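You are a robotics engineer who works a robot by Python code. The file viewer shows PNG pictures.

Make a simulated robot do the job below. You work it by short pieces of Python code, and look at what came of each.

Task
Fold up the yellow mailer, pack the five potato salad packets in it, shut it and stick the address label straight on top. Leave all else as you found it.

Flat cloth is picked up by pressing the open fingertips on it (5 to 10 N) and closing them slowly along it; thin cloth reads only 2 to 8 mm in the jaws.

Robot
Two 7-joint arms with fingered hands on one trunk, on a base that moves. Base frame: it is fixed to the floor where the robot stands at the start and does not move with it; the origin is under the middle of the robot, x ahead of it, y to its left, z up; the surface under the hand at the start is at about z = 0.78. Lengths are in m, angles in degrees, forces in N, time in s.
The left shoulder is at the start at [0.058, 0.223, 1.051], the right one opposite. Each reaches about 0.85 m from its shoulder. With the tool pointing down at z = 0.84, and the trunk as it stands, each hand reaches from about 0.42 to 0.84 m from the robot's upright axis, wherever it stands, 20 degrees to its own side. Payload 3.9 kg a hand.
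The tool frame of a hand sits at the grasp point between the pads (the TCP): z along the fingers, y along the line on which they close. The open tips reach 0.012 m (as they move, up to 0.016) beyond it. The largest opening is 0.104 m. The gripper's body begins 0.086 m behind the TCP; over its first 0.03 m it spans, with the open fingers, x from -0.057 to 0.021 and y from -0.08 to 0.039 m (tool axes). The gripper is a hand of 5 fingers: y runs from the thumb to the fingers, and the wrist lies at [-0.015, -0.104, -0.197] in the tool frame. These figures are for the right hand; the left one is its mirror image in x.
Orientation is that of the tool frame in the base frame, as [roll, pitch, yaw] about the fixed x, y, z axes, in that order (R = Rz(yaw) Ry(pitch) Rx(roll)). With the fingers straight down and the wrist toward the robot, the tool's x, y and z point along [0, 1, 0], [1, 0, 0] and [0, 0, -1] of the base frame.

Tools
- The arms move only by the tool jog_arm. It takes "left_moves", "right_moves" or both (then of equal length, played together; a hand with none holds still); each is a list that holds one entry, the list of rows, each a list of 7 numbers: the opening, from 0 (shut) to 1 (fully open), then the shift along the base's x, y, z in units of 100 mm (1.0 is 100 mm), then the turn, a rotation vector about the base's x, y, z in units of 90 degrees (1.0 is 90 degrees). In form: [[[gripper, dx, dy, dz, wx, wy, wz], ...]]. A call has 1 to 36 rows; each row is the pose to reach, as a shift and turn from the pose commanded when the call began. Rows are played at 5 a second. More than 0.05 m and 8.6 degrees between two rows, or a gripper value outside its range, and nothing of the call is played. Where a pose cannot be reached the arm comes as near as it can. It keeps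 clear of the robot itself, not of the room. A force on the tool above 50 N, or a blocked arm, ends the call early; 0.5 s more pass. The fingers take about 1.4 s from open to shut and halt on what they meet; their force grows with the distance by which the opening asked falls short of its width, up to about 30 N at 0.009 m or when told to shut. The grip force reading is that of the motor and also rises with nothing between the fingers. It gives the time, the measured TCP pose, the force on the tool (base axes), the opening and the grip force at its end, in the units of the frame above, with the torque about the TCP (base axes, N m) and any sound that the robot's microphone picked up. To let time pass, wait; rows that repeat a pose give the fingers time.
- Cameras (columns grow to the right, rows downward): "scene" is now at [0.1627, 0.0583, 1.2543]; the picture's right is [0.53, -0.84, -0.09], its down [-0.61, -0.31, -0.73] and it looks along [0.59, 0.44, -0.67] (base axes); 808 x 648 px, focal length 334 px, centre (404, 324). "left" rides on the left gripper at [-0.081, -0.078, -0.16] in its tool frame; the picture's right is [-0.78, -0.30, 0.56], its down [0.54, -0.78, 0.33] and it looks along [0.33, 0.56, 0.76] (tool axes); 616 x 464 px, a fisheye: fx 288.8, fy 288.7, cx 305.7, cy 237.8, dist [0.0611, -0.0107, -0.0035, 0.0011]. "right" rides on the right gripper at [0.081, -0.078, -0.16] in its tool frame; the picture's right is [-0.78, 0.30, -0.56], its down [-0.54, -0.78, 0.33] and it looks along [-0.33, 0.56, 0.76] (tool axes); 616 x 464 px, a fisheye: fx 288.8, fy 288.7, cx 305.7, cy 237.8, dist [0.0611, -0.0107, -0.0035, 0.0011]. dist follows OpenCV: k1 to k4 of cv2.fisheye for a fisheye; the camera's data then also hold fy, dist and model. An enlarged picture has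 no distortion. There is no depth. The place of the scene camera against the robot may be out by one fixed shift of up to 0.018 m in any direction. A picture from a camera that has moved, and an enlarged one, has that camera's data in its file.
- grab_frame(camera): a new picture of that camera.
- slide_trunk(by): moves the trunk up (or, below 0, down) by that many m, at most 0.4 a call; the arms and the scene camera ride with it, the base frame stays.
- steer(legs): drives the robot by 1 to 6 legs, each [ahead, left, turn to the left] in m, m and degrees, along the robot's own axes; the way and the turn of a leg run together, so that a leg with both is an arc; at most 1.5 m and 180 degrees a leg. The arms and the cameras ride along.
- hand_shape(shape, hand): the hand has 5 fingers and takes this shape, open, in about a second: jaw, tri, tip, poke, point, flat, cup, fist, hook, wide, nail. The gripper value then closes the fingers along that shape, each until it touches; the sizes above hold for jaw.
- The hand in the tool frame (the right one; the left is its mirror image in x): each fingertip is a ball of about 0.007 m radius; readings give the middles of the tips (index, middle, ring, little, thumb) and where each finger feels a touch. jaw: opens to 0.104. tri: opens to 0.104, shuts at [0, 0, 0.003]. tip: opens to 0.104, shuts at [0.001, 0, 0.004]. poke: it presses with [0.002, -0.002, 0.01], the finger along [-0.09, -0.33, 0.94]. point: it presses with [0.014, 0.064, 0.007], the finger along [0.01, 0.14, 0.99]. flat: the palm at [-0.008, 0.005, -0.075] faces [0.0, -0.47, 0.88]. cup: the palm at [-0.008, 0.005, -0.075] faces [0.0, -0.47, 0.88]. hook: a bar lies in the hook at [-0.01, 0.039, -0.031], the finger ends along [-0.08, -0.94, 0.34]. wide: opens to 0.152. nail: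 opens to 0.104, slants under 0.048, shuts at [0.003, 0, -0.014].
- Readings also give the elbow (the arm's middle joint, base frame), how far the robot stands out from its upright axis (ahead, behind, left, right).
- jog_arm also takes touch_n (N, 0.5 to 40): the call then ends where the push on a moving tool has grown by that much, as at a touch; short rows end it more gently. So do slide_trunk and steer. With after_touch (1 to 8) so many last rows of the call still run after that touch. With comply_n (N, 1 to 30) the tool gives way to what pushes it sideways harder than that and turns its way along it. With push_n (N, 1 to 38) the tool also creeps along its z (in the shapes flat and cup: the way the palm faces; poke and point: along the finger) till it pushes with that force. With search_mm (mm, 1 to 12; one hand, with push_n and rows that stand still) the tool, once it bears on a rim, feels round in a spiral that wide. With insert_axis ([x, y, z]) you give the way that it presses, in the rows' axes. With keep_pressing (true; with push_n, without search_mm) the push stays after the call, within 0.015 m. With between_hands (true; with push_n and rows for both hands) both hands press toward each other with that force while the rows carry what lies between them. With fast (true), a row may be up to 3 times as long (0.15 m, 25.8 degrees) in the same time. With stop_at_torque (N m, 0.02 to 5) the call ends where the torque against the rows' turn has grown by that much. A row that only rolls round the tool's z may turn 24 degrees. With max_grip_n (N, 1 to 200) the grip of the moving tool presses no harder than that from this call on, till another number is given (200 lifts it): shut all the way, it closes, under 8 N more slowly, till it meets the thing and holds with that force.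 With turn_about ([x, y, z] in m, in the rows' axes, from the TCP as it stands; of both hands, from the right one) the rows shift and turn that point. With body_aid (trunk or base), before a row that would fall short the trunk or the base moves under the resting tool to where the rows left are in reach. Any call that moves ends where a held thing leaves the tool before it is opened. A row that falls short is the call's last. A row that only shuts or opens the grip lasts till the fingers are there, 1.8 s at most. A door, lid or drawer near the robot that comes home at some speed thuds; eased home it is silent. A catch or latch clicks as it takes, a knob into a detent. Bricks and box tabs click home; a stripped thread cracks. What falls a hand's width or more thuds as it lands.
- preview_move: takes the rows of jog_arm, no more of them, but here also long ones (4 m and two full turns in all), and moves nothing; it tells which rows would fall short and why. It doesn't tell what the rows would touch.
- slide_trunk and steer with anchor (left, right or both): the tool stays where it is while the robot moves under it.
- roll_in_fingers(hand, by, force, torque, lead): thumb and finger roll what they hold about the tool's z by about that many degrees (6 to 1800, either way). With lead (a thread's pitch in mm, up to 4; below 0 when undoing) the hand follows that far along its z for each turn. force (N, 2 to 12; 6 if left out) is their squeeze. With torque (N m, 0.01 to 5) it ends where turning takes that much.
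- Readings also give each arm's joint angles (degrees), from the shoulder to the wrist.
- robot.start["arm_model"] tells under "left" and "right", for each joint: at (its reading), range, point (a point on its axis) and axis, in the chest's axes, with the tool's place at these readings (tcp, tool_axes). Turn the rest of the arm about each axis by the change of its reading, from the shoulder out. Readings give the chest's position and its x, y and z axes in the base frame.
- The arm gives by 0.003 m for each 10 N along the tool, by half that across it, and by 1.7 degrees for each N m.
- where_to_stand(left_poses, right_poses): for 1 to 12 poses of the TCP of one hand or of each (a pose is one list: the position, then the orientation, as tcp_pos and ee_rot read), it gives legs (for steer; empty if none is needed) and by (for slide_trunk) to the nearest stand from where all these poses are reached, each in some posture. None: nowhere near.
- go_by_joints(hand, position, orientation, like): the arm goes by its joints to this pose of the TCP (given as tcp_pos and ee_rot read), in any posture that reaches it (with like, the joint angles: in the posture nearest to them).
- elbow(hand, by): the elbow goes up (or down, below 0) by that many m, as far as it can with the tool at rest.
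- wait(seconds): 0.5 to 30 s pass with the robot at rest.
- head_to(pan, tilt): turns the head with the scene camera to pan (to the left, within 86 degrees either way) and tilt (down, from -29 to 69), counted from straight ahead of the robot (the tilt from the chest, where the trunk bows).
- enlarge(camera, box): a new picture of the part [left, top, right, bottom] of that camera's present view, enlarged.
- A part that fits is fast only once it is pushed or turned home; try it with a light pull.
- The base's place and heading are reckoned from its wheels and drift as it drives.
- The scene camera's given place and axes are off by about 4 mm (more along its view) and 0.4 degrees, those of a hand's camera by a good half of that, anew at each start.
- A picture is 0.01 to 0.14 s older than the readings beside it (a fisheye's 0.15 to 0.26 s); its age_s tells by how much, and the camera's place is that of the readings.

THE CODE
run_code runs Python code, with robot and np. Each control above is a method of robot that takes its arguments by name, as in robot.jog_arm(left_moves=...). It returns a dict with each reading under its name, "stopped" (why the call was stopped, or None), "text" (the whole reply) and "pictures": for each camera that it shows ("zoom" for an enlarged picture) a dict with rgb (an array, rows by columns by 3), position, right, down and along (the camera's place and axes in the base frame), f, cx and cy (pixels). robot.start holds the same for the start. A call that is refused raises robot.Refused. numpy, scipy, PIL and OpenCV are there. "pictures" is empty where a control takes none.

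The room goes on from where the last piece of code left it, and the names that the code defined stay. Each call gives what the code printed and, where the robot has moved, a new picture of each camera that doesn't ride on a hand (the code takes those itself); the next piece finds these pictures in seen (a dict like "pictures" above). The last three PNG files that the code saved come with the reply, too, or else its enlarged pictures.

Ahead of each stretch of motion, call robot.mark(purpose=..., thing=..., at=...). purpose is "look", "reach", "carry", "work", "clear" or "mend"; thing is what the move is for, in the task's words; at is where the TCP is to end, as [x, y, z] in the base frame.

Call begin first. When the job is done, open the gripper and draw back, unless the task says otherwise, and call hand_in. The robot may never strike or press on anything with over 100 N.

Request:
begin()

```text
The code runs in /workdir/runs/start0.
time: 0.0
left_tcp_pos: [0.3604, 0.3432, 1.0046]
left_ee_rot: [-179.9, 0.2, 90.1]
left_contact_force: [0.9, 0.3, -0.3]
left_moment: [0.01, 0.01, 0.01]
left_opening: 0.1037
left_grasp_force: 0.0
left_shape: jaw
left_fingertips: [[-0.0065, 0.0588, 0.0034], [0.0108, 0.0588, 0.0039], [0.0287, 0.0604, 0.0], [0.0434, 0.0571, -0.0185], [0.0001, -0.0593, 0.002]]
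left_joint angles: [26.7, 88.5, 21.3, 134.3, 89.9, -92.0, 43.8]
left_elbow: [0.0751, 0.554, 1.0536]
right_tcp_pos: [0.528, 0.0036, 1.037]
right_ee_rot: [-179.9, 0.1, 90.0]
right_contact_force: [0.1, -0.4, 0.3]
right_moment: [-0.01, -0.02, 0.03]
right_opening: 0.1036
right_grasp_force: 0.1
right_shape: jaw
right_fingertips: [[0.0064, 0.0578, 0.0032], [-0.0106, 0.0595, 0.0038], [-0.0277, 0.059, 0.0004], [-0.0431, 0.0576, -0.0191], [-0.0005, -0.0593, 0.002]]
right_joint angles: [107.3, 13.3, -65.3, 93.9, -118.5, 107.0, -110.0]
right_elbow: [0.3766, -0.2816, 1.1037]
trunk travel left (down, up): [-0.175, 0.216]
robot x, y, heading: [-0.0019, -0.0006, -0.3]
stands out: [0.604, 0.424, 0.621, 0.348]
chest position: [0.0194, 0.0015, 1.0563]
chest axes: [[0.9858, -0.0003, -0.1678], [0.0, 1.0, -0.0018], [0.1678, 0.0018, 0.9858]]
head pan, tilt: [32.5, 34.4]
at 0 s; pictures: scene
```

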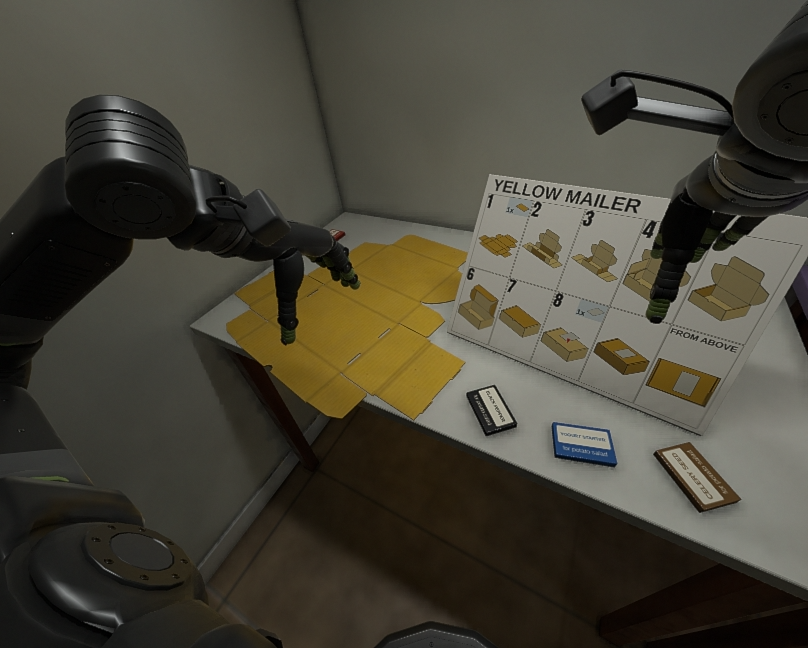

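```python
from PIL import Image
import cv2, json
print(robot.start.keys())
print(robot.start['arm_model'])
print({k:v for k,v in robot.start['pictures']['scene'].items() if k!='rgb'})
def save(p,name):
    Image.fromarray(p['rgb'] if isinstance(p,dict) else p).save(name)
r=robot.enlarge(camera='scene',box=[440,165,640,345]); save(r['pictures']['zoom'],'a.png')
print({k:v for k,v in r['pictures']['zoom'].items() if k!='rgb'}, r['pictures']['zoom']['rgb'].shape)
r=robot.enlarge(camera='scene',box=[440,260,760,440]); save(r['pictures']['zoom'],'b.png')
r=robot.enlarge(camera='scene',box=[190,200,490,440]); save(r['pictures']['zoom'],'c.png')
```

```text
dict_keys(['stopped', 'text', 'time', 'left_tcp_pos', 'left_ee_rot', 'left_contact_force', 'left_moment', 'left_opening', 'left_grasp_force', 'left_shape', 'left_fingertips', 'left_joint angles', 'left_elbow', 'right_tcp_pos', 'right_ee_rot', 'right_contact_force', 'right_moment', 'right_opening', 'right_grasp_force', 'right_shape', 'right_fingertips', 'right_joint angles', 'right_elbow', 'trunk travel left (down, up)', 'robot x, y, heading', 'stands out', 'chest position', 'chest axes', 'head pan, tilt', 'pictures', 'arm_model'])
{'left': {'at': [26.68, 88.48, 21.27, 134.33, 89.9, -92.02, 43.82], 'range': [[-66.0, 170.0], [-23.0, 147.0], [-147.0, 147.0], [2.0, 144.0], [-164.0, 164.0], [-115.0, 115.0], [-172.0, 172.0]], 'point': [[0.0385, 0.1517, 0.0007], [0.0385, 0.2212, 0.0008], [0.0396, 0.3194, -0.0013], [0.0556, 0.5488, 0.0086], [0.1107, 0.4963, 0.0716], [0.2074, 0.3539, 0.184], [0.2474, 0.354, 0.1463]], 'axis': [[0.0003, -1.0, -0.0018], [0.893, -0.0005, 0.4501], [-0.0116, -0.9997, 0.0218], [0.7433, -0.0232, -0.6686], [-0.4704, 0.6925, -0.547], [-0.4743, -0.7211, -0.505], [-0.7271, -0.0025, 0.6865]], 'slides': [False, False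, False, False, False, False, False], 'tcp': [0.3434, 0.3394, 0.0071], 'tool_axes': [[-0.0014, 1.0, 0.0021], [0.9859, 0.0011, 0.1675], [0.1675, 0.0023, -0.9859]]}, 'right': {'at': [107.28, 13.3, -65.31, 93.88, -118.55, 107.05, -110.04], 'range': [[-66.0, 170.0], [-23.0, 147.0], [-147.0, 147.0], [2.0, 144.0], [-164.0, 164.0], [-115.0, 115.0], [-172.0, 172.0]], 'point': [[0.0386, -0.1554, 0.0002], [0.0386, -0.2249, 0.0001], [0.1299, -0.2476, 0.0285], [0.3444, -0.2827, 0.1043], [0.3642, -0.1993, 0.1534], [0.3666, -0.0148, 0.2443], [0.4065, -0.0147, 0.2065]], 'axis': [[0.0003, -1.0, -0.0018], [0.2982, 0.0018, -0.9545], [0.929, -0.2302, 0.2898], [-0.3625, -0.4081, 0.8379], [0.0116, 0.897, 0.4419], [-0.6453, 0.3443, -0.6819], [0.7269, 0.0022, -0.6868]], 'slides': [False, False, False, False, False, False, False], 'tcp': [0.5025, 0.0007, 0.0673], 'tool_axes': [[-0.0004, 1.0, 0.0028], [0.9859, -0.0001, 0.1672], [0.1672, 0.0028, -0.9859]]}}
{'position': array([0.1627, 0.0583, 1.2543]), 'right': array([ 0.5304, -0.8431, -0.0888]), 'down': array([-0.6082, -0.3055, -0.7326]), 'along': array([ 0.5906,  0.4425, -0.6748]), 'f': 334.3, 'cx': 404.0, 'cy': 324.0, 'age_s': 0.052}
{'position': array([0.1627, 0.0583, 1.2543]), 'right': array([ 0.5304, -0.8431, -0.0888]), 'down': array([-0.6082, -0.3055, -0.7326]), 'along': array([ 0.5906,  0.4425, -0.6748]), 'f': 1203.5, 'cx': -85.6, 'cy': 572.4, 'age_s': 0.052} (648, 808, 3)
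at 0 s; pictures: a.png, b.png, c.png
```

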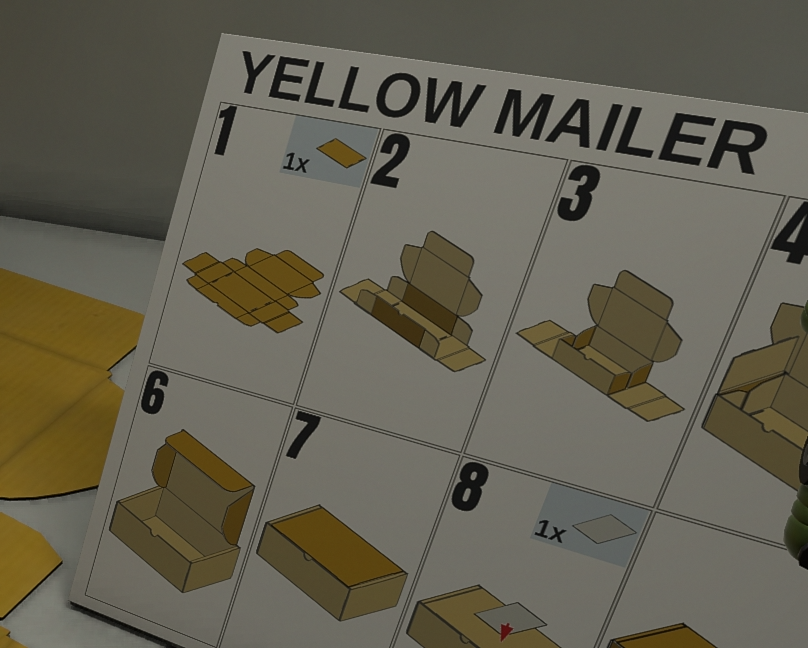

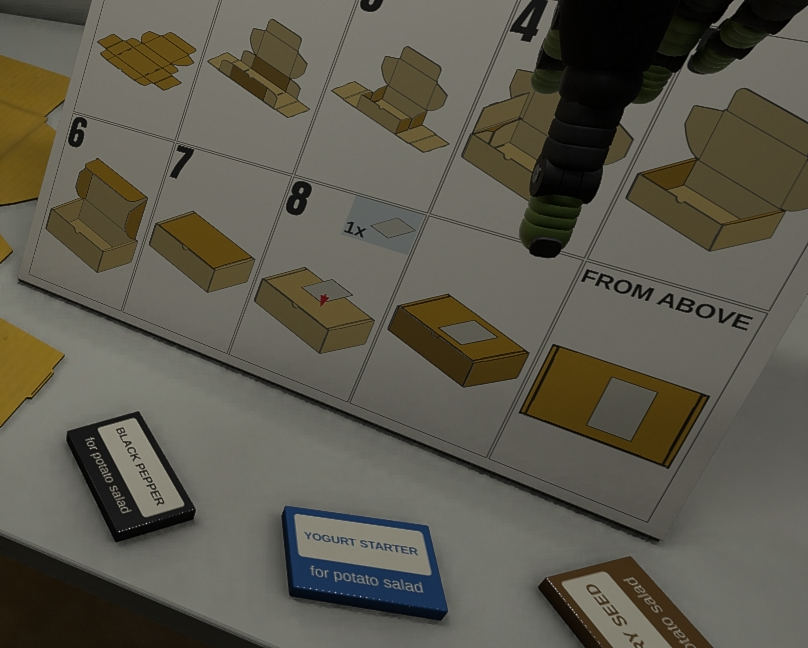

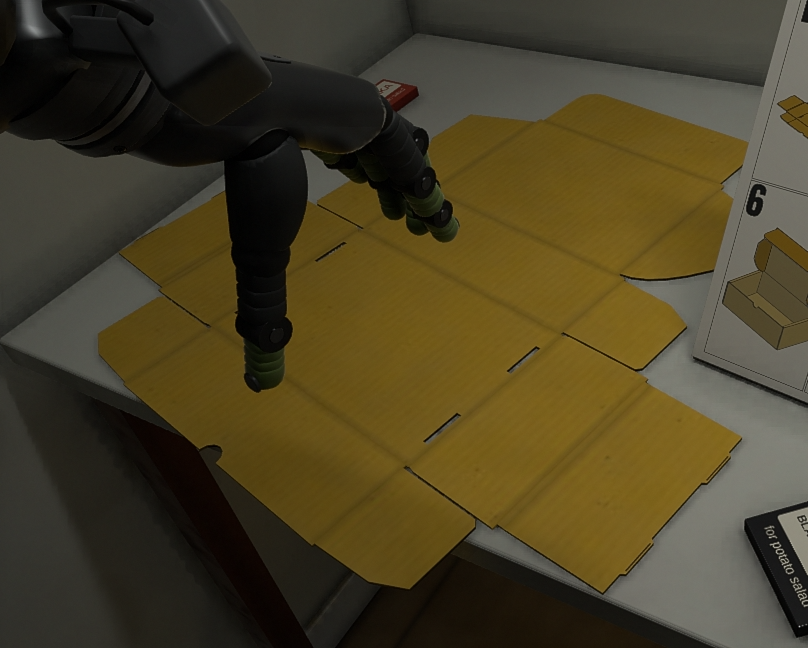

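```python
S0=robot.start['pictures']['scene']
L0=robot.grab_frame(camera='left')['pictures']['left']; R0=robot.grab_frame(camera='right')['pictures']['right']
save(L0,'a.png'); save(R0,'b.png')
print({k:v for k,v in L0.items() if k!='rgb'})
print({k:v for k,v in R0.items() if k!='rgb'})
r=robot.enlarge(camera='scene',box=[620,200,808,360]); save(r['pictures']['zoom'],'c.png')
```

```text
{'position': array([0.2837, 0.2626, 1.164 ]), 'right': array([-0.2966, -0.7769, -0.5553]), 'down': array([-0.7785,  0.5335, -0.3306]), 'along': array([ 0.553 ,  0.3342, -0.7631]), 'f': 288.8, 'cx': 305.7, 'cy': 237.8, 'fy': 288.7, 'dist': array([ 0.0611, -0.0107, -0.0035,  0.0011]), 'model': 'fisheye', 'age_s': 0.193}
{'position': array([0.449 , 0.0863, 1.1971]), 'right': array([ 0.2964, -0.7756,  0.5574]), 'down': array([-0.7777, -0.5347, -0.3306]), 'along': array([ 0.5544, -0.3356, -0.7616]), 'f': 288.8, 'cx': 305.7, 'cy': 237.8, 'fy': 288.7, 'dist': array([ 0.0611, -0.0107, -0.0035,  0.0011]), 'model': 'fisheye', 'age_s': 0.186}
at 0 s; pictures: a.png, b.png, c.png
```

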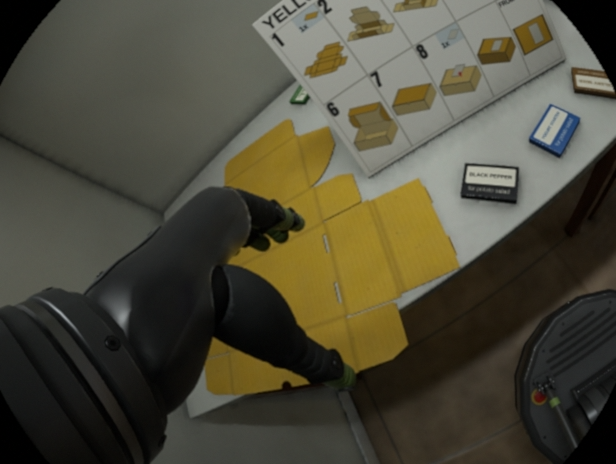

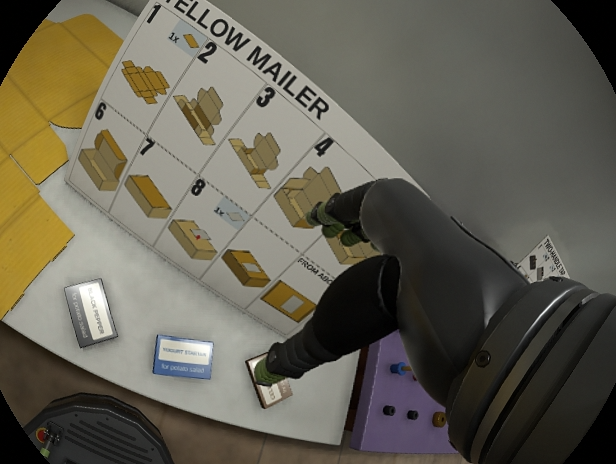

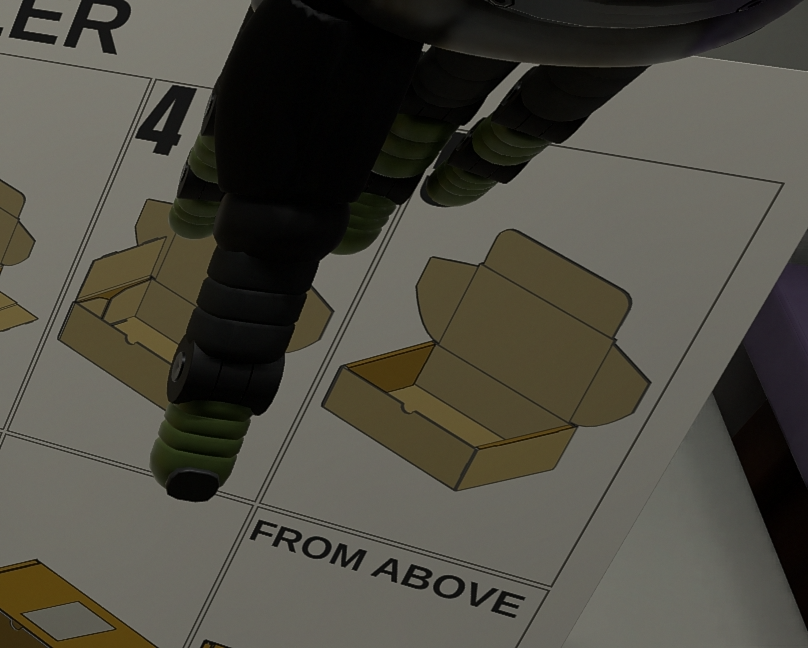

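```python
from scipy.spatial.transform import Rotation as Rot
from PIL import ImageDraw
def proj(p,P):
    P=np.asarray(P,float); d=P-np.asarray(p['position'])
    x=d@p['right']; y=d@p['down']; z=d@p['along']
    if p.get('model')=='fisheye':
        r=np.sqrt(x*x+y*y)+1e-12; th=np.arctan2(r,z); k=p['dist']
        td=th*(1+k[0]*th**2+k[1]*th**4+k[2]*th**6+k[3]*th**8)
        u=p['cx']+p['f']*td*x/r; v=p['cy']+p['fy']*td*y/r
        u=np.where(th>1.5,-1e4,u)
    else:
        zz=np.where(z>1e-6,z,1e-6)
        u=p['cx']+p['f']*x/zz; v=p['cy']+p['f']*y/zz
    return np.stack([u,v],-1)
def ray(p,u,v):
    if p.get('model')=='fisheye':
        a=(u-p['cx'])/p['f']; b=(v-p['cy'])/p['fy']; td=np.hypot(a,b)+1e-12; k=p['dist']; th=td
        for i in range(20):
            th-= (th*(1+k[0]*th**2+k[1]*th**4+k[2]*th**6+k[3]*th**8)-td)/(1+3*k[0]*th**2+5*k[1]*th**4+7*k[2]*th**6+9*k[3]*th**8)
        d=np.sin(th)*(a/td*p['right']+b/td*p['down'])+np.cos(th)*p['along']
    else:
        d=(u-p['cx'])/p['f']*p['right']+(v-p['cy'])/p['f']*p['down']+p['along']
    return d/np.linalg.norm(d)
def bp(p,u,v,z=0.78):
    d=ray(p,u,v); o=np.asarray(p['position']); return o+d*(z-o[2])/d[2]
def tri(obs):
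    A=np.zeros((3,3)); b=np.zeros(3)
    for p,u,v in obs:
        d=ray(p,u,v); M=np.eye(3)-np.outer(d,d); A+=M; b+=M@p['position']
    X=np.linalg.solve(A,b)
    return X,[np.round(proj(p,X)-[u,v],1) for p,u,v in obs]
def top(p,x0,x1,y0,y1,z=0.78,res=0.001,grid=0.05,gain=1.0):
    xs=np.arange(x1,x0,-res); ys=np.arange(y1,y0,-res)
    X,Y=np.meshgrid(xs,ys,indexing='ij')
    uv=proj(p,np.stack([X,Y,np.full_like(X,z)],-1)).astype(np.float32)
    im=cv2.remap(p['rgb'],uv[...,0],uv[...,1],cv2.INTER_CUBIC)
    im=np.clip(im.astype(float)*gain,0,255).astype(np.uint8)
    if grid:
        ov=im.copy()
        for x in np.arange(np.ceil(x0/grid)*grid,x1,grid):
            r=int(round((x1-x)/res)); cv2.line(ov,(0,r),(im.shape[1],r),(0,255,255),1)
        for y in np.arange(np.ceil(y0/grid)*grid,y1,grid):
            c=int(round((y1-y)/res)); cv2.line(ov,(c,0),(c,im.shape[0]),(0,255,255),1)
        im=cv2.addWeighted(ov,0.25,im,0.75,0)
        for x in np.arange(np.ceil(x0/grid)*grid,x1,grid):
            r=int(round((x1-x)/res)); cv2.putText(im,'%.2f'%x,(2,r-2),cv2.FONT_HERSHEY_SIMPLEX,0.35,(255,255,255),1)
        for y in np.arange(np.ceil(y0/grid)*grid,y1,grid):
            c=int(round((y1-y)/res)); cv2.putText(im,'%.2f'%y,(c+2,10),cv2.FONT_HERSHEY_SIMPLEX,0.35,(255,255,255),1)
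    return im
save(top(S0,0.2,1.0,-0.4,0.85,gain=1.4),'a.png'); save(top(L0,0.2,1.0,-0.4,0.85),'b.png'); save(top(R0,0.2,1.0,-0.6,0.65),'c.png')
```

```text
at 0 s; pictures: a.png, b.png, c.png
```

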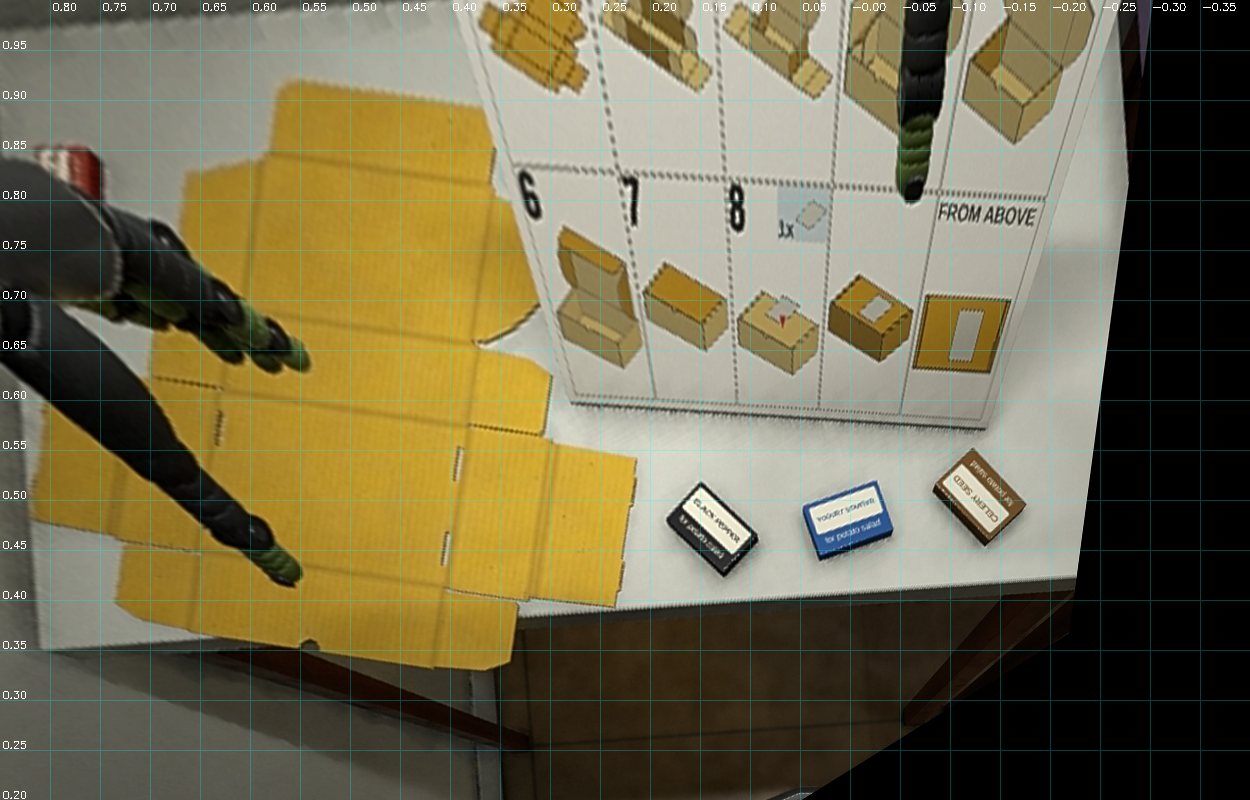

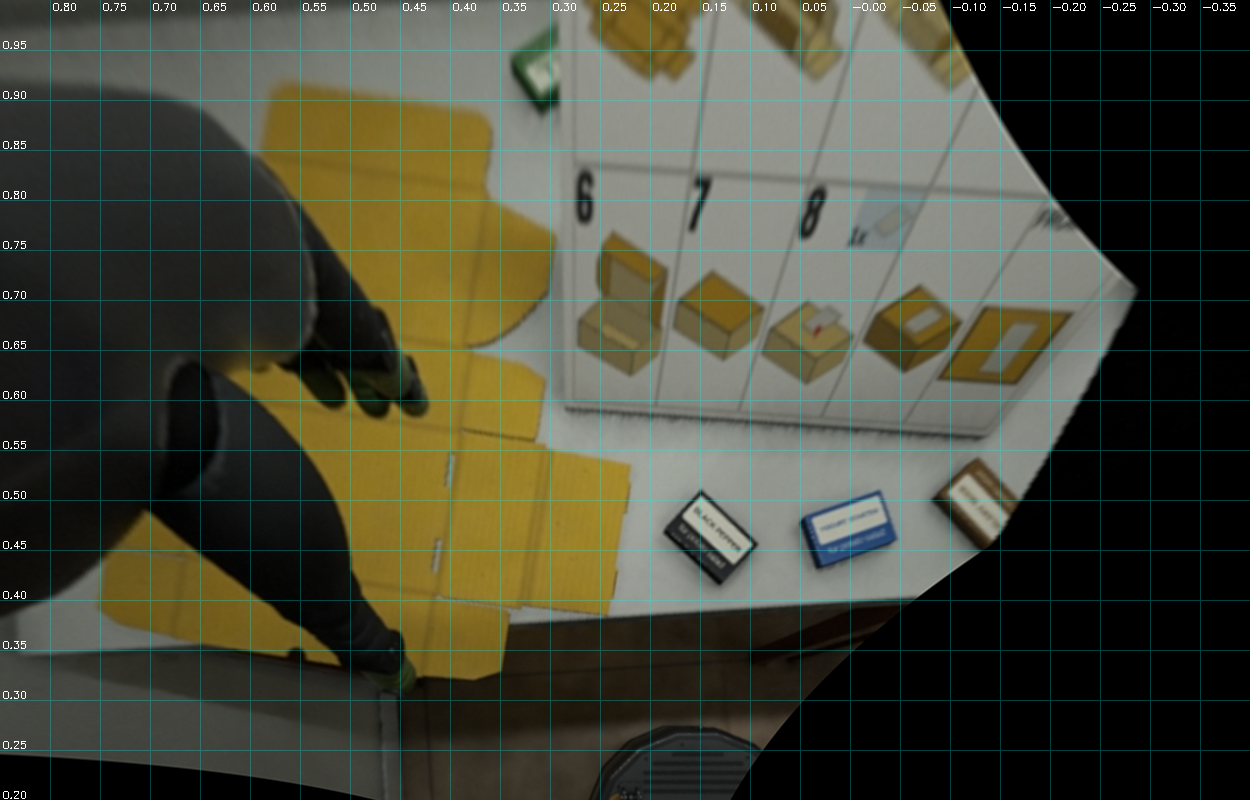

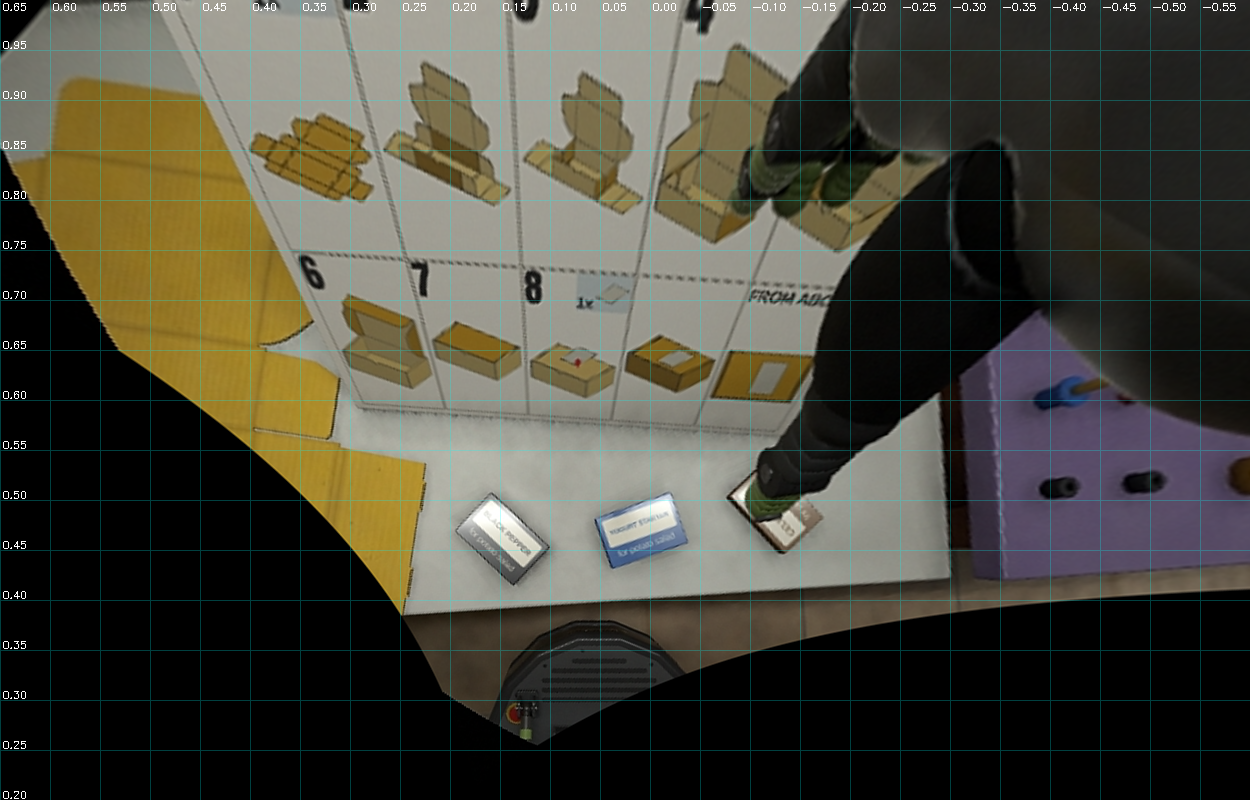

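```python
def zoom(box,cam='scene',name=None,gain=1.5):
    z=robot.enlarge(camera=cam,box=[int(b) for b in box])['pictures']['zoom']
    if name: save(np.clip(z['rgb'].astype(float)*gain,0,255).astype(np.uint8),name)
    return z
Za=zoom([180,400,420,640],name='a.png',gain=3)
Zb=zoom([280,160,440,290],name='b.png',gain=1.8)
Zc=zoom([540,440,808,648],name='c.png',gain=2.5)
```

```text
at 0 s; pictures: a.png, b.png, c.png
```

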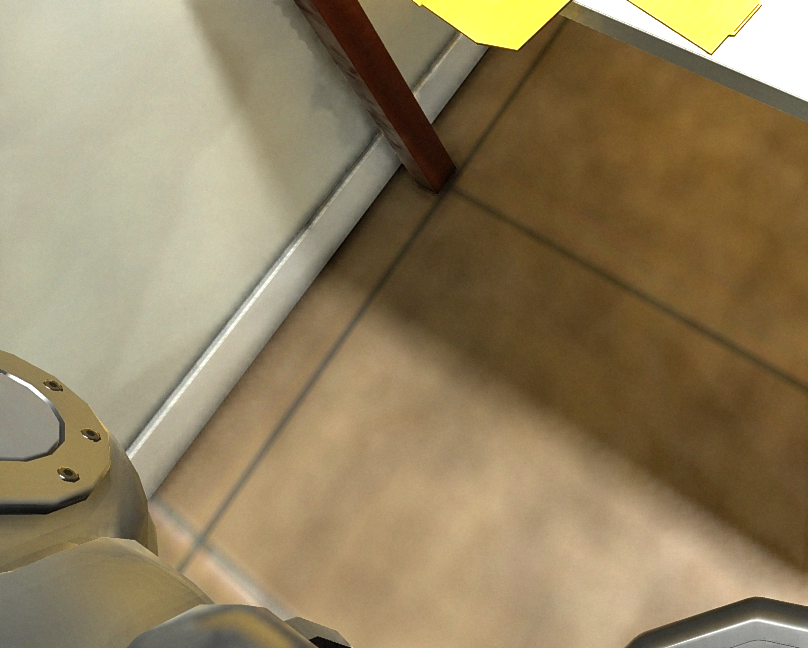

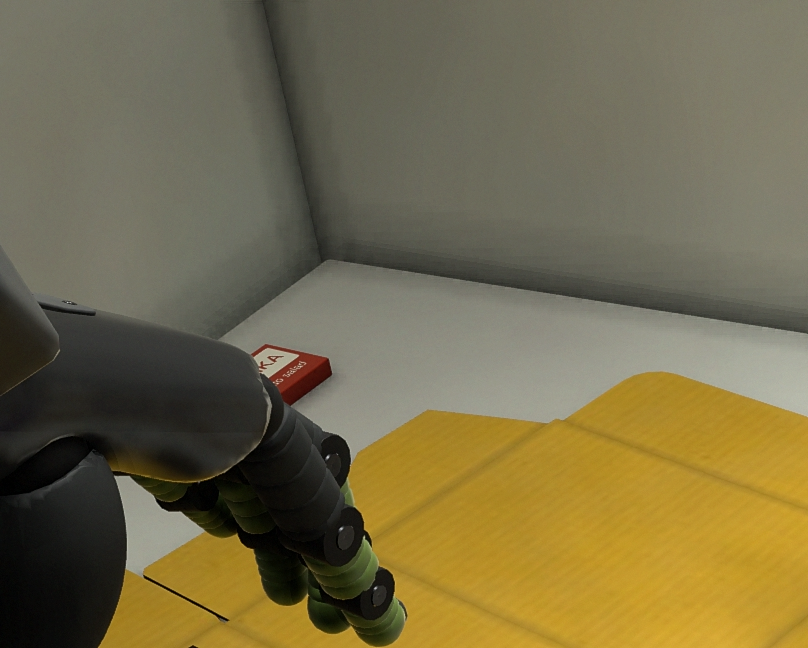

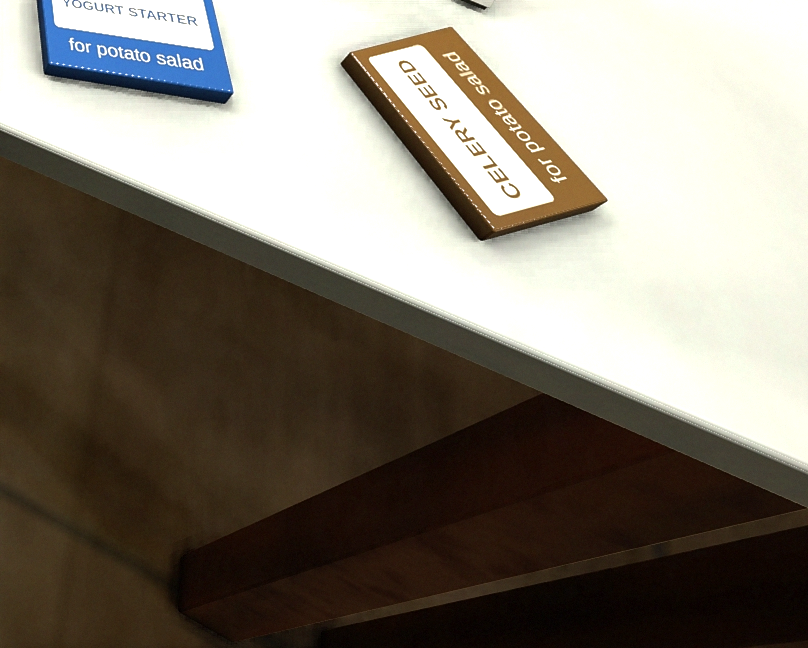

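```python
np.set_printoptions(precision=4,suppress=True,linewidth=150)
print('wall floor', bp(Za,150,497,0), bp(Za,400,165,0), bp(Za,487,47,0))
print('leg', bp(Za,438,192,0), bp(Za,455,172,0),'leg R',bp(Zc,180,610,0))
print('table far left', bp(Zb,328,260), 'far edge',bp(Zb,807,332), 'near-left', bp(S0,190,326))
print('card TL', tri([(S0,490,174),(L0,252,24)]))
print('card BL', tri([(S0,447,333),(L0,368,177),(R0,66,180)]))
print('side corner', tri([(S0,465,363),(L0,419,180),(R0,74,236)]))
print('side corner2', tri([(S0,414,419),(L0,459,266),(R0,2,318)]))
print('base front', bp(S0,440,622,0.25))
```

```text
wall floor [-0.0444  0.7994  0.    ] [0.3928 0.8306 0.    ] [0.6067 0.8486 0.    ]
leg [0.3921 0.7527 0.    ] [0.4263 0.7513 0.    ] leg R [ 0.4605 -0.2404  0.    ]
table far left [0.9648 0.8536 0.78  ] far edge [0.9945 0.4998 0.78  ] near-left [0.3513 0.8055 0.78  ]
card TL (array([0.7567, 0.2742, 1.0372]), [array([-0.1, -1.2]), array([1.2, 0.6])])
card BL (array([0.594 , 0.2836, 0.7803]), [array([-2.9, -1. ]), array([ 0.2, -1. ]), array([2.6, 2.1])])
side corner (array([0.5349, 0.2188, 0.7805]), [array([-4. ,  0.3]), array([-0.3, -2.5]), array([2.9, 1.9])])
side corner2 (array([0.3893, 0.2406, 0.784 ]), [array([-4.8, -0.1]), array([-0. , -3.5]), array([2.9, 2. ])])
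base front [0.242  0.1179 0.25  ]
at 0 s; pictures: none, as the robot has not moved
```

```python
Z1=zoom([360,330,480,426],name='a.png',gain=1.7)
Z2=zoom([380,260,490,348],name='b.png',gain=1.7)
Z3=zoom([280,330,400,426],name='c.png',gain=1.7)
```

```text
at 0 s; pictures: a.png, b.png, c.png
```

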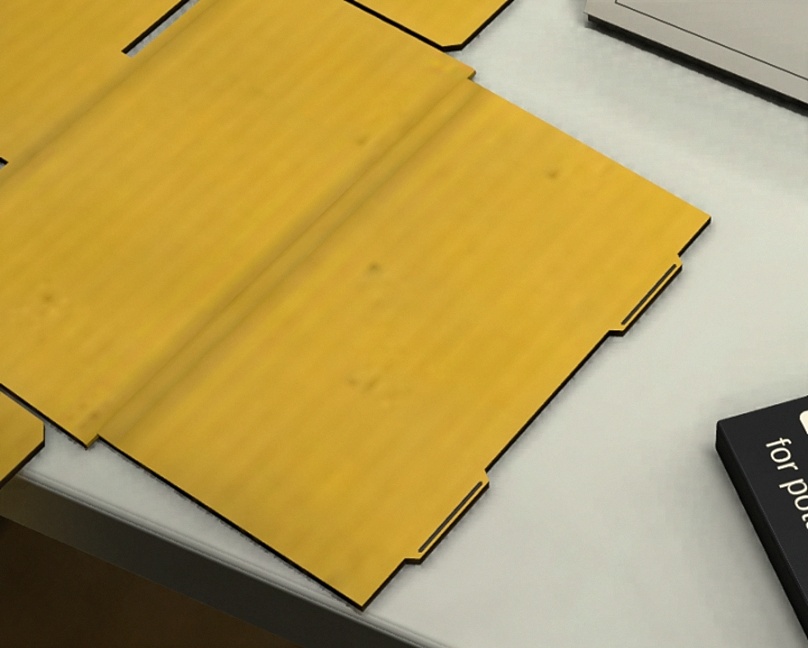

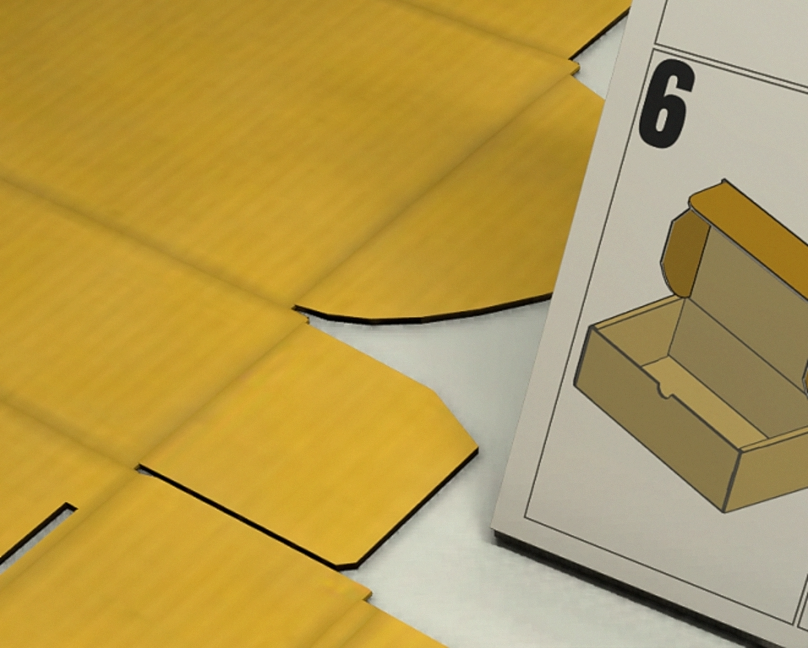

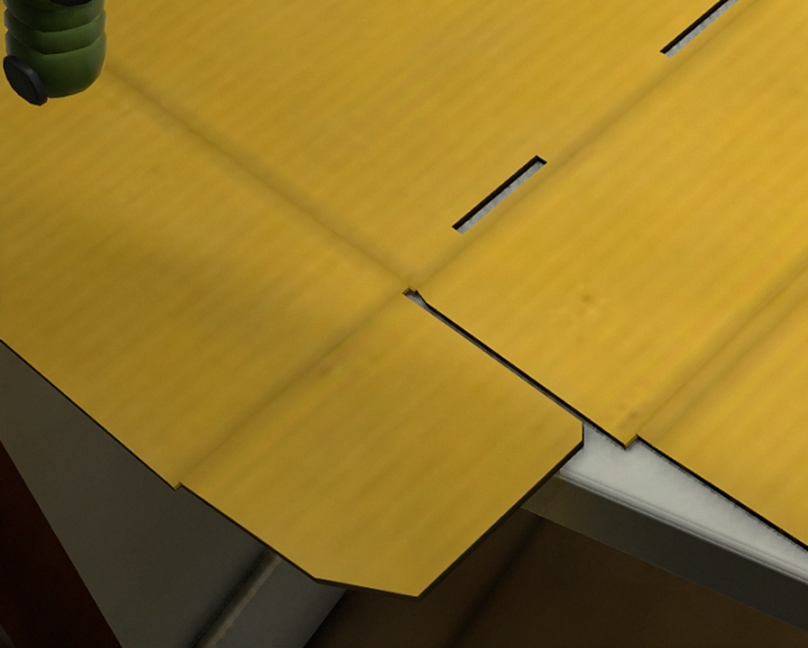

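```python
Z4=zoom([215,255,335,351],name='a.png',gain=1.7)
Z5=zoom([330,215,470,327],name='b.png',gain=1.7)
zt=0.782
pts={'baseFR':(Z3,412,290),'frontwallTR':(Z3,177,487),'earFR_a':(Z3,183,484),'earFR_b':(Z3,317,578),'earFR_c':(Z3,419,595),'earFR_d':(Z3,582,441),'earFR_e':(Z3,582,422),
'outerF':(Z3,627,444),'innerF0':(Z3,638,434),'slotFa':(Z3,452,227),'slotFb':(Z3,462,232),'slotFc':(Z3,547,162),'slotFd':(Z3,538,156),'slotBa':(Z3,660,50),
'outerF_':(Z1,87,443),'innerF0_':(Z1,100,434),'innerF1':(Z1,361,605),'innerB1':(Z1,711,216),'innerB0':(Z1,471,79),'outerB':(Z1,476,72),'tabF0':(Z1,418,560),'tabF1':(Z1,489,483),'tabB0':(Z1,622,331),'tabB1':(Z1,682,265),
'baseBR':(Z2,138,467),'backTR':(Z2,308,315),'lidhingeR':(Z2,296,306),'lidFR':(Z2,579,67),'tuck0':(Z2,571,58),'earB_b':(Z2,433,390),'earB_c':(Z2,478,449),'earB_d':(Z2,357,565),'earB_e':(Z2,340,566)}
PP={k:bp(*v,z=zt) for k,v in pts.items()}
o=PP['baseFR']; ex=PP['baseBR']-o; print(np.linalg.norm(ex)); ex/=np.linalg.norm(ex); ey=np.array([-ex[1],ex[0],0]); print(np.degrees(np.arctan2(ex[1],ex[0])))
for k,v in PP.items(): print(k,v[:2],np.round([(v-o)@ex*1000,(v-o)@ey*1000],1))
```

```text
0.1633959644009402
-7.996383599769443
baseFR [0.4107 0.4015] [0. 0.]
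frontwallTR [0.3316 0.4138] [-80.1   1.2]
earFR_a [0.333  0.4131] [-78.5   0.7]
earFR_b [0.3293 0.3635] [-75.3 -49. ]
earFR_c [0.3381 0.338 ] [-63.1 -73. ]
earFR_d [0.3934 0.3297] [ -7.1 -73.5]
earFR_e [0.3981 0.3333] [ -3.  -69.3]
outerF [0.3982 0.3189] [ -0.8 -83.5]
innerF0 [0.4021 0.3183] [  3.1 -83.6]
slotFa [0.4337 0.4061] [22.2  7.8]
slotFb [0.4336 0.4024] [22.6  4.1]
slotFc [0.4661 0.3971] [55.4  3.3]
slotFd [0.4667 0.4009] [55.6  7.2]
slotBa [0.5185 0.3943] [107.8   7.8]
outerF_ [0.3983 0.3194] [ -0.8 -83. ]
innerF0_ [0.4022 0.3181] [  3.2 -83.8]
innerF1 [0.3925 0.2344] [   5.2 -168. ]
innerB1 [0.5404 0.2123] [ 154.8 -169.3]
innerB0 [0.5559 0.295 ] [158.6 -85.3]
outerB [0.5591 0.2951] [161.8 -84.7]
tabF0 [0.4096 0.2287] [  22.9 -171.3]
tabF1 [0.4368 0.2242] [  50.5 -172. ]
tabB0 [0.4941 0.2162] [ 108.4 -171.9]
tabB1 [0.5213 0.2119] [ 135.9 -172.3]
baseBR [0.5725 0.3788] [163.4  -0. ]
backTR [0.6534 0.3692] [244.8   1.7]
lidhingeR [0.6555 0.3746] [246.2   7.5]
lidFR [0.8083 0.3526] [400.6   6.9]
tuck0 [0.8121 0.3574] [403.7  12.2]
earB_b [0.6394 0.3191] [237.9 -49.8]
earB_c [0.6225 0.2959] [224.4 -75.1]
earB_d [0.5664 0.3038] [167.8 -75.1]
earB_e [0.5639 0.3077] [164.8 -71.5]
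at 0 s; pictures: a.png, b.png
```

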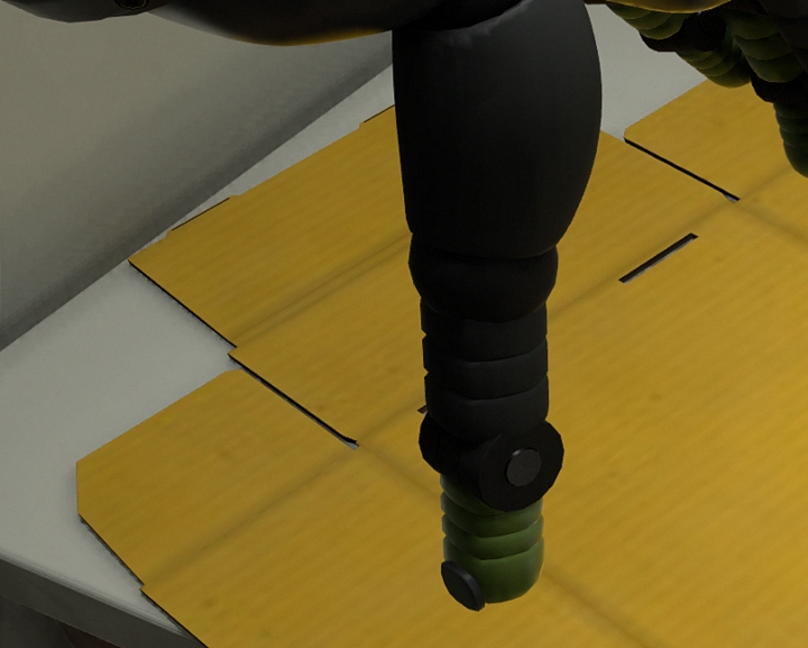

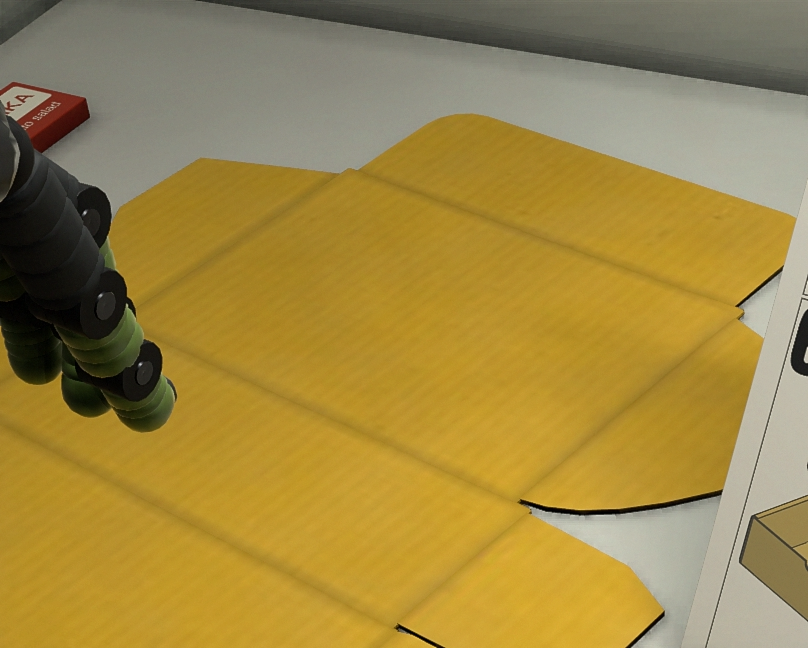

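```python
pts={'baseFL':(Z4,357,446),'baseBL':(Z4,738,200),'fwTL':(Z4,141,589),'innerFL':(Z4,129,262),'outerFL':(Z4,229,354),'earFL_b':(Z4,78,512),'earFL_c':(Z4,77,461),'earFL_d':(Z4,222,374),
'lidFL':(Z5,350,169),'wingL1':(Z5,203,158),'wingL2':(Z5,120,208),'tuckL':(Z5,447,115),'tuckL2':(Z5,485,115),'tuckR':(Z5,790,214),'lidFR':(Z5,743,313),'wingR0':(Z5,520,501),'wingR1':(Z5,585,512),'wingR2':(Z5,640,508),'wingR3':(Z5,720,491)}
for k,v in pts.items():
    v=bp(*v,z=zt); print(k,v[:2],np.round([(v-o)@ex*1000,(v-o)@ey*1000],1))
for k,(u,v) in {'wingR_a':(334,128+12),'wing':(330,127)}.items(): pass
AM=robot.start['arm_model']
def rodr(a,t):
    K=np.array([[0,-a[2],a[1]],[a[2],0,-a[0]],[-a[1],a[0],0]]); return np.eye(3)+np.sin(t)*K+(1-np.cos(t))*K@K
ARM={}
for h in ('left','right'):
    m=AM[h]; ax=np.array(m['axis']); ax/=np.linalg.norm(ax,axis=1)[:,None]
    Rt=np.array(m['tool_axes']).T; U,_,V=np.linalg.svd(Rt); Rt=U@V
    ARM[h]=dict(at=np.radians(m['at']),rng=np.radians(m['range']),pt=np.array(m['point']),ax=ax,tcp=np.array(m['tcp']),R=Rt)
def fk(h,q,chest):
    a=ARM[h]; R=chest[1].copy(); t=chest[0].copy(); P=[];A=[]
    for i in range(7):
        P.append(R@a['pt'][i]+t); A.append(R@a['ax'][i])
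        Ri=rodr(a['ax'][i],q[i]-a['at'][i]); ti=a['pt'][i]-Ri@a['pt'][i]
        t=R@ti+t; R=R@Ri
    return R@a['tcp']+t, R@a['R'], np.array(P), np.array(A)
def chest_of(r): return (np.array(r['chest position']),np.array(r['chest axes']).T)
st=robot.start
for h in ('left','right'):
    p,R,P,A=fk(h,np.radians(st[h+'_joint angles']),chest_of(st)); print(p,st[h+'_tcp_pos'],Rot.from_matrix(R).as_euler('xyz',degrees=True)); print(P, st[h+'_elbow']); print('in tool',(P[5:]-p)@R, A[5:]@R)
r=robot.preview_move(left_moves=[[[1,0.5,0,-1,0,0,0]]]); print(r)
```

```text
baseFL [0.4466 0.6469] [  1.4 248. ]
baseBL [0.6092 0.6234] [165.7 247.3]
fwTL [0.3674 0.6568] [-78.4 246.8]
innerFL [0.4779 0.8114] [  9.6 415.2]
outerFL [0.459  0.7292] [  2.3 331.2]
earFL_b [0.3806 0.7075] [-72.4 298.8]
earFL_c [0.3966 0.7303] [-59.7 323.6]
earFL_d [0.4504 0.7222] [ -5.2 323.1]
lidFL [0.8429 0.581 ] [403.  237.9]
wingL1 [0.8223 0.657 ] [372.1 310.2]
wingL2 [0.7659 0.6656] [315.  310.9]
tuckL [0.9086 0.5651] [470.3 231.3]
tuckL2 [0.9161 0.547 ] [480.3 214.4]
tuckR [0.8898 0.3679] [479.1  33.4]
lidFR [0.8079 0.3527] [400.2   6.9]
wingR0 [0.655  0.3748] [245.6   7.6]
wingR1 [0.6601 0.3489] [254.3 -17.4]
wingR2 [0.6714 0.3312] [268.  -33.4]
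wingR3 [0.694  0.3084] [293.5 -52.8]
[0.3593 0.3409 1.0055] [0.3604, 0.3432, 1.0046] [179.9543  -0.0293  90.067 ]
[[0.0575 0.1532 1.0503]
 [0.0575 0.2227 1.0502]
 [0.0582 0.3209 1.0478]
 [0.0756 0.5503 1.0546]
 [0.1405 0.4979 1.1076]
 [0.2547 0.3558 1.2025]
 [0.2878 0.3558 1.1587]] [0.0751, 0.554, 1.0536]
in tool [[ 0.0151 -0.1044 -0.1971]
 [ 0.015  -0.0713 -0.1533]] [[-0.7217 -0.5527  0.4166]
 [-0.     -0.6018 -0.7986]]
[0.5259 0.0025 1.0385] [0.528, 0.0036, 1.037] [-179.9678   -0.1285   90.032 ]
[[ 0.0575 -0.1539  1.0503]
 [ 0.0575 -0.2234  1.0503]
 [ 0.1522 -0.2461  1.0631]
 [ 0.3764 -0.2811  1.102 ]
 [ 0.4041 -0.1976  1.1469]
 [ 0.4216 -0.013   1.2358]
 [ 0.4546 -0.0129  1.1918]] [0.3766, -0.2816, 1.1037]
in tool [[-0.0149 -0.1044 -0.1973]
 [-0.015  -0.0714 -0.1533]] [[ 0.342  -0.7504  0.5655]
 [-0.      0.6018  0.7986]]
{'stopped': None, 'text': 'every row is in reach\nleft fingertips at the last pose, as now bent (base frame): [[0.468, 0.336, 0.902], [0.469, 0.353, 0.901], [0.47, 0.37, 0.905], [0.467, 0.385, 0.924], [0.351, 0.342, 0.903]]', 'every row is in reach': '', 'left fingertips at the last pose, as now bent (base frame)': [[0.468, 0.336, 0.902], [0.469, 0.353, 0.901], [0.47, 0.37, 0.905], [0.467, 0.385, 0.924], [0.351, 0.342, 0.903]], 'pictures': {}}
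at 0 s; pictures: scene
```

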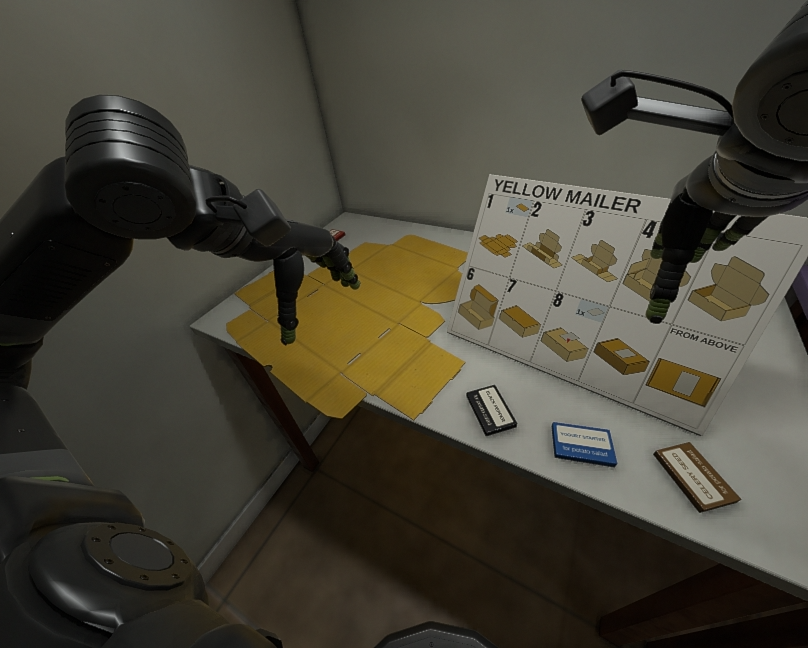

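```python
H1=zoom([170,150,380,360],name='a.png',gain=2.6)
H2=zoom([230,150,460,400],cam='right',name='b.png',gain=1.6)
H3=zoom([560,40,808,340],name='c.png',gain=2.8)
print({k:v for k,v in H2.items() if k!='rgb'})
```

```text
{'position': array([0.449 , 0.0863, 1.1971]), 'right': array([ 0.2964, -0.7756,  0.5574]), 'down': array([-0.7777, -0.5347, -0.3306]), 'along': array([ 0.5544, -0.3356, -0.7616]), 'f': 605.0, 'cx': 201.6, 'cy': 205.5, 'age_s': 0.186}
at 0 s; pictures: a.png, b.png, c.png
```

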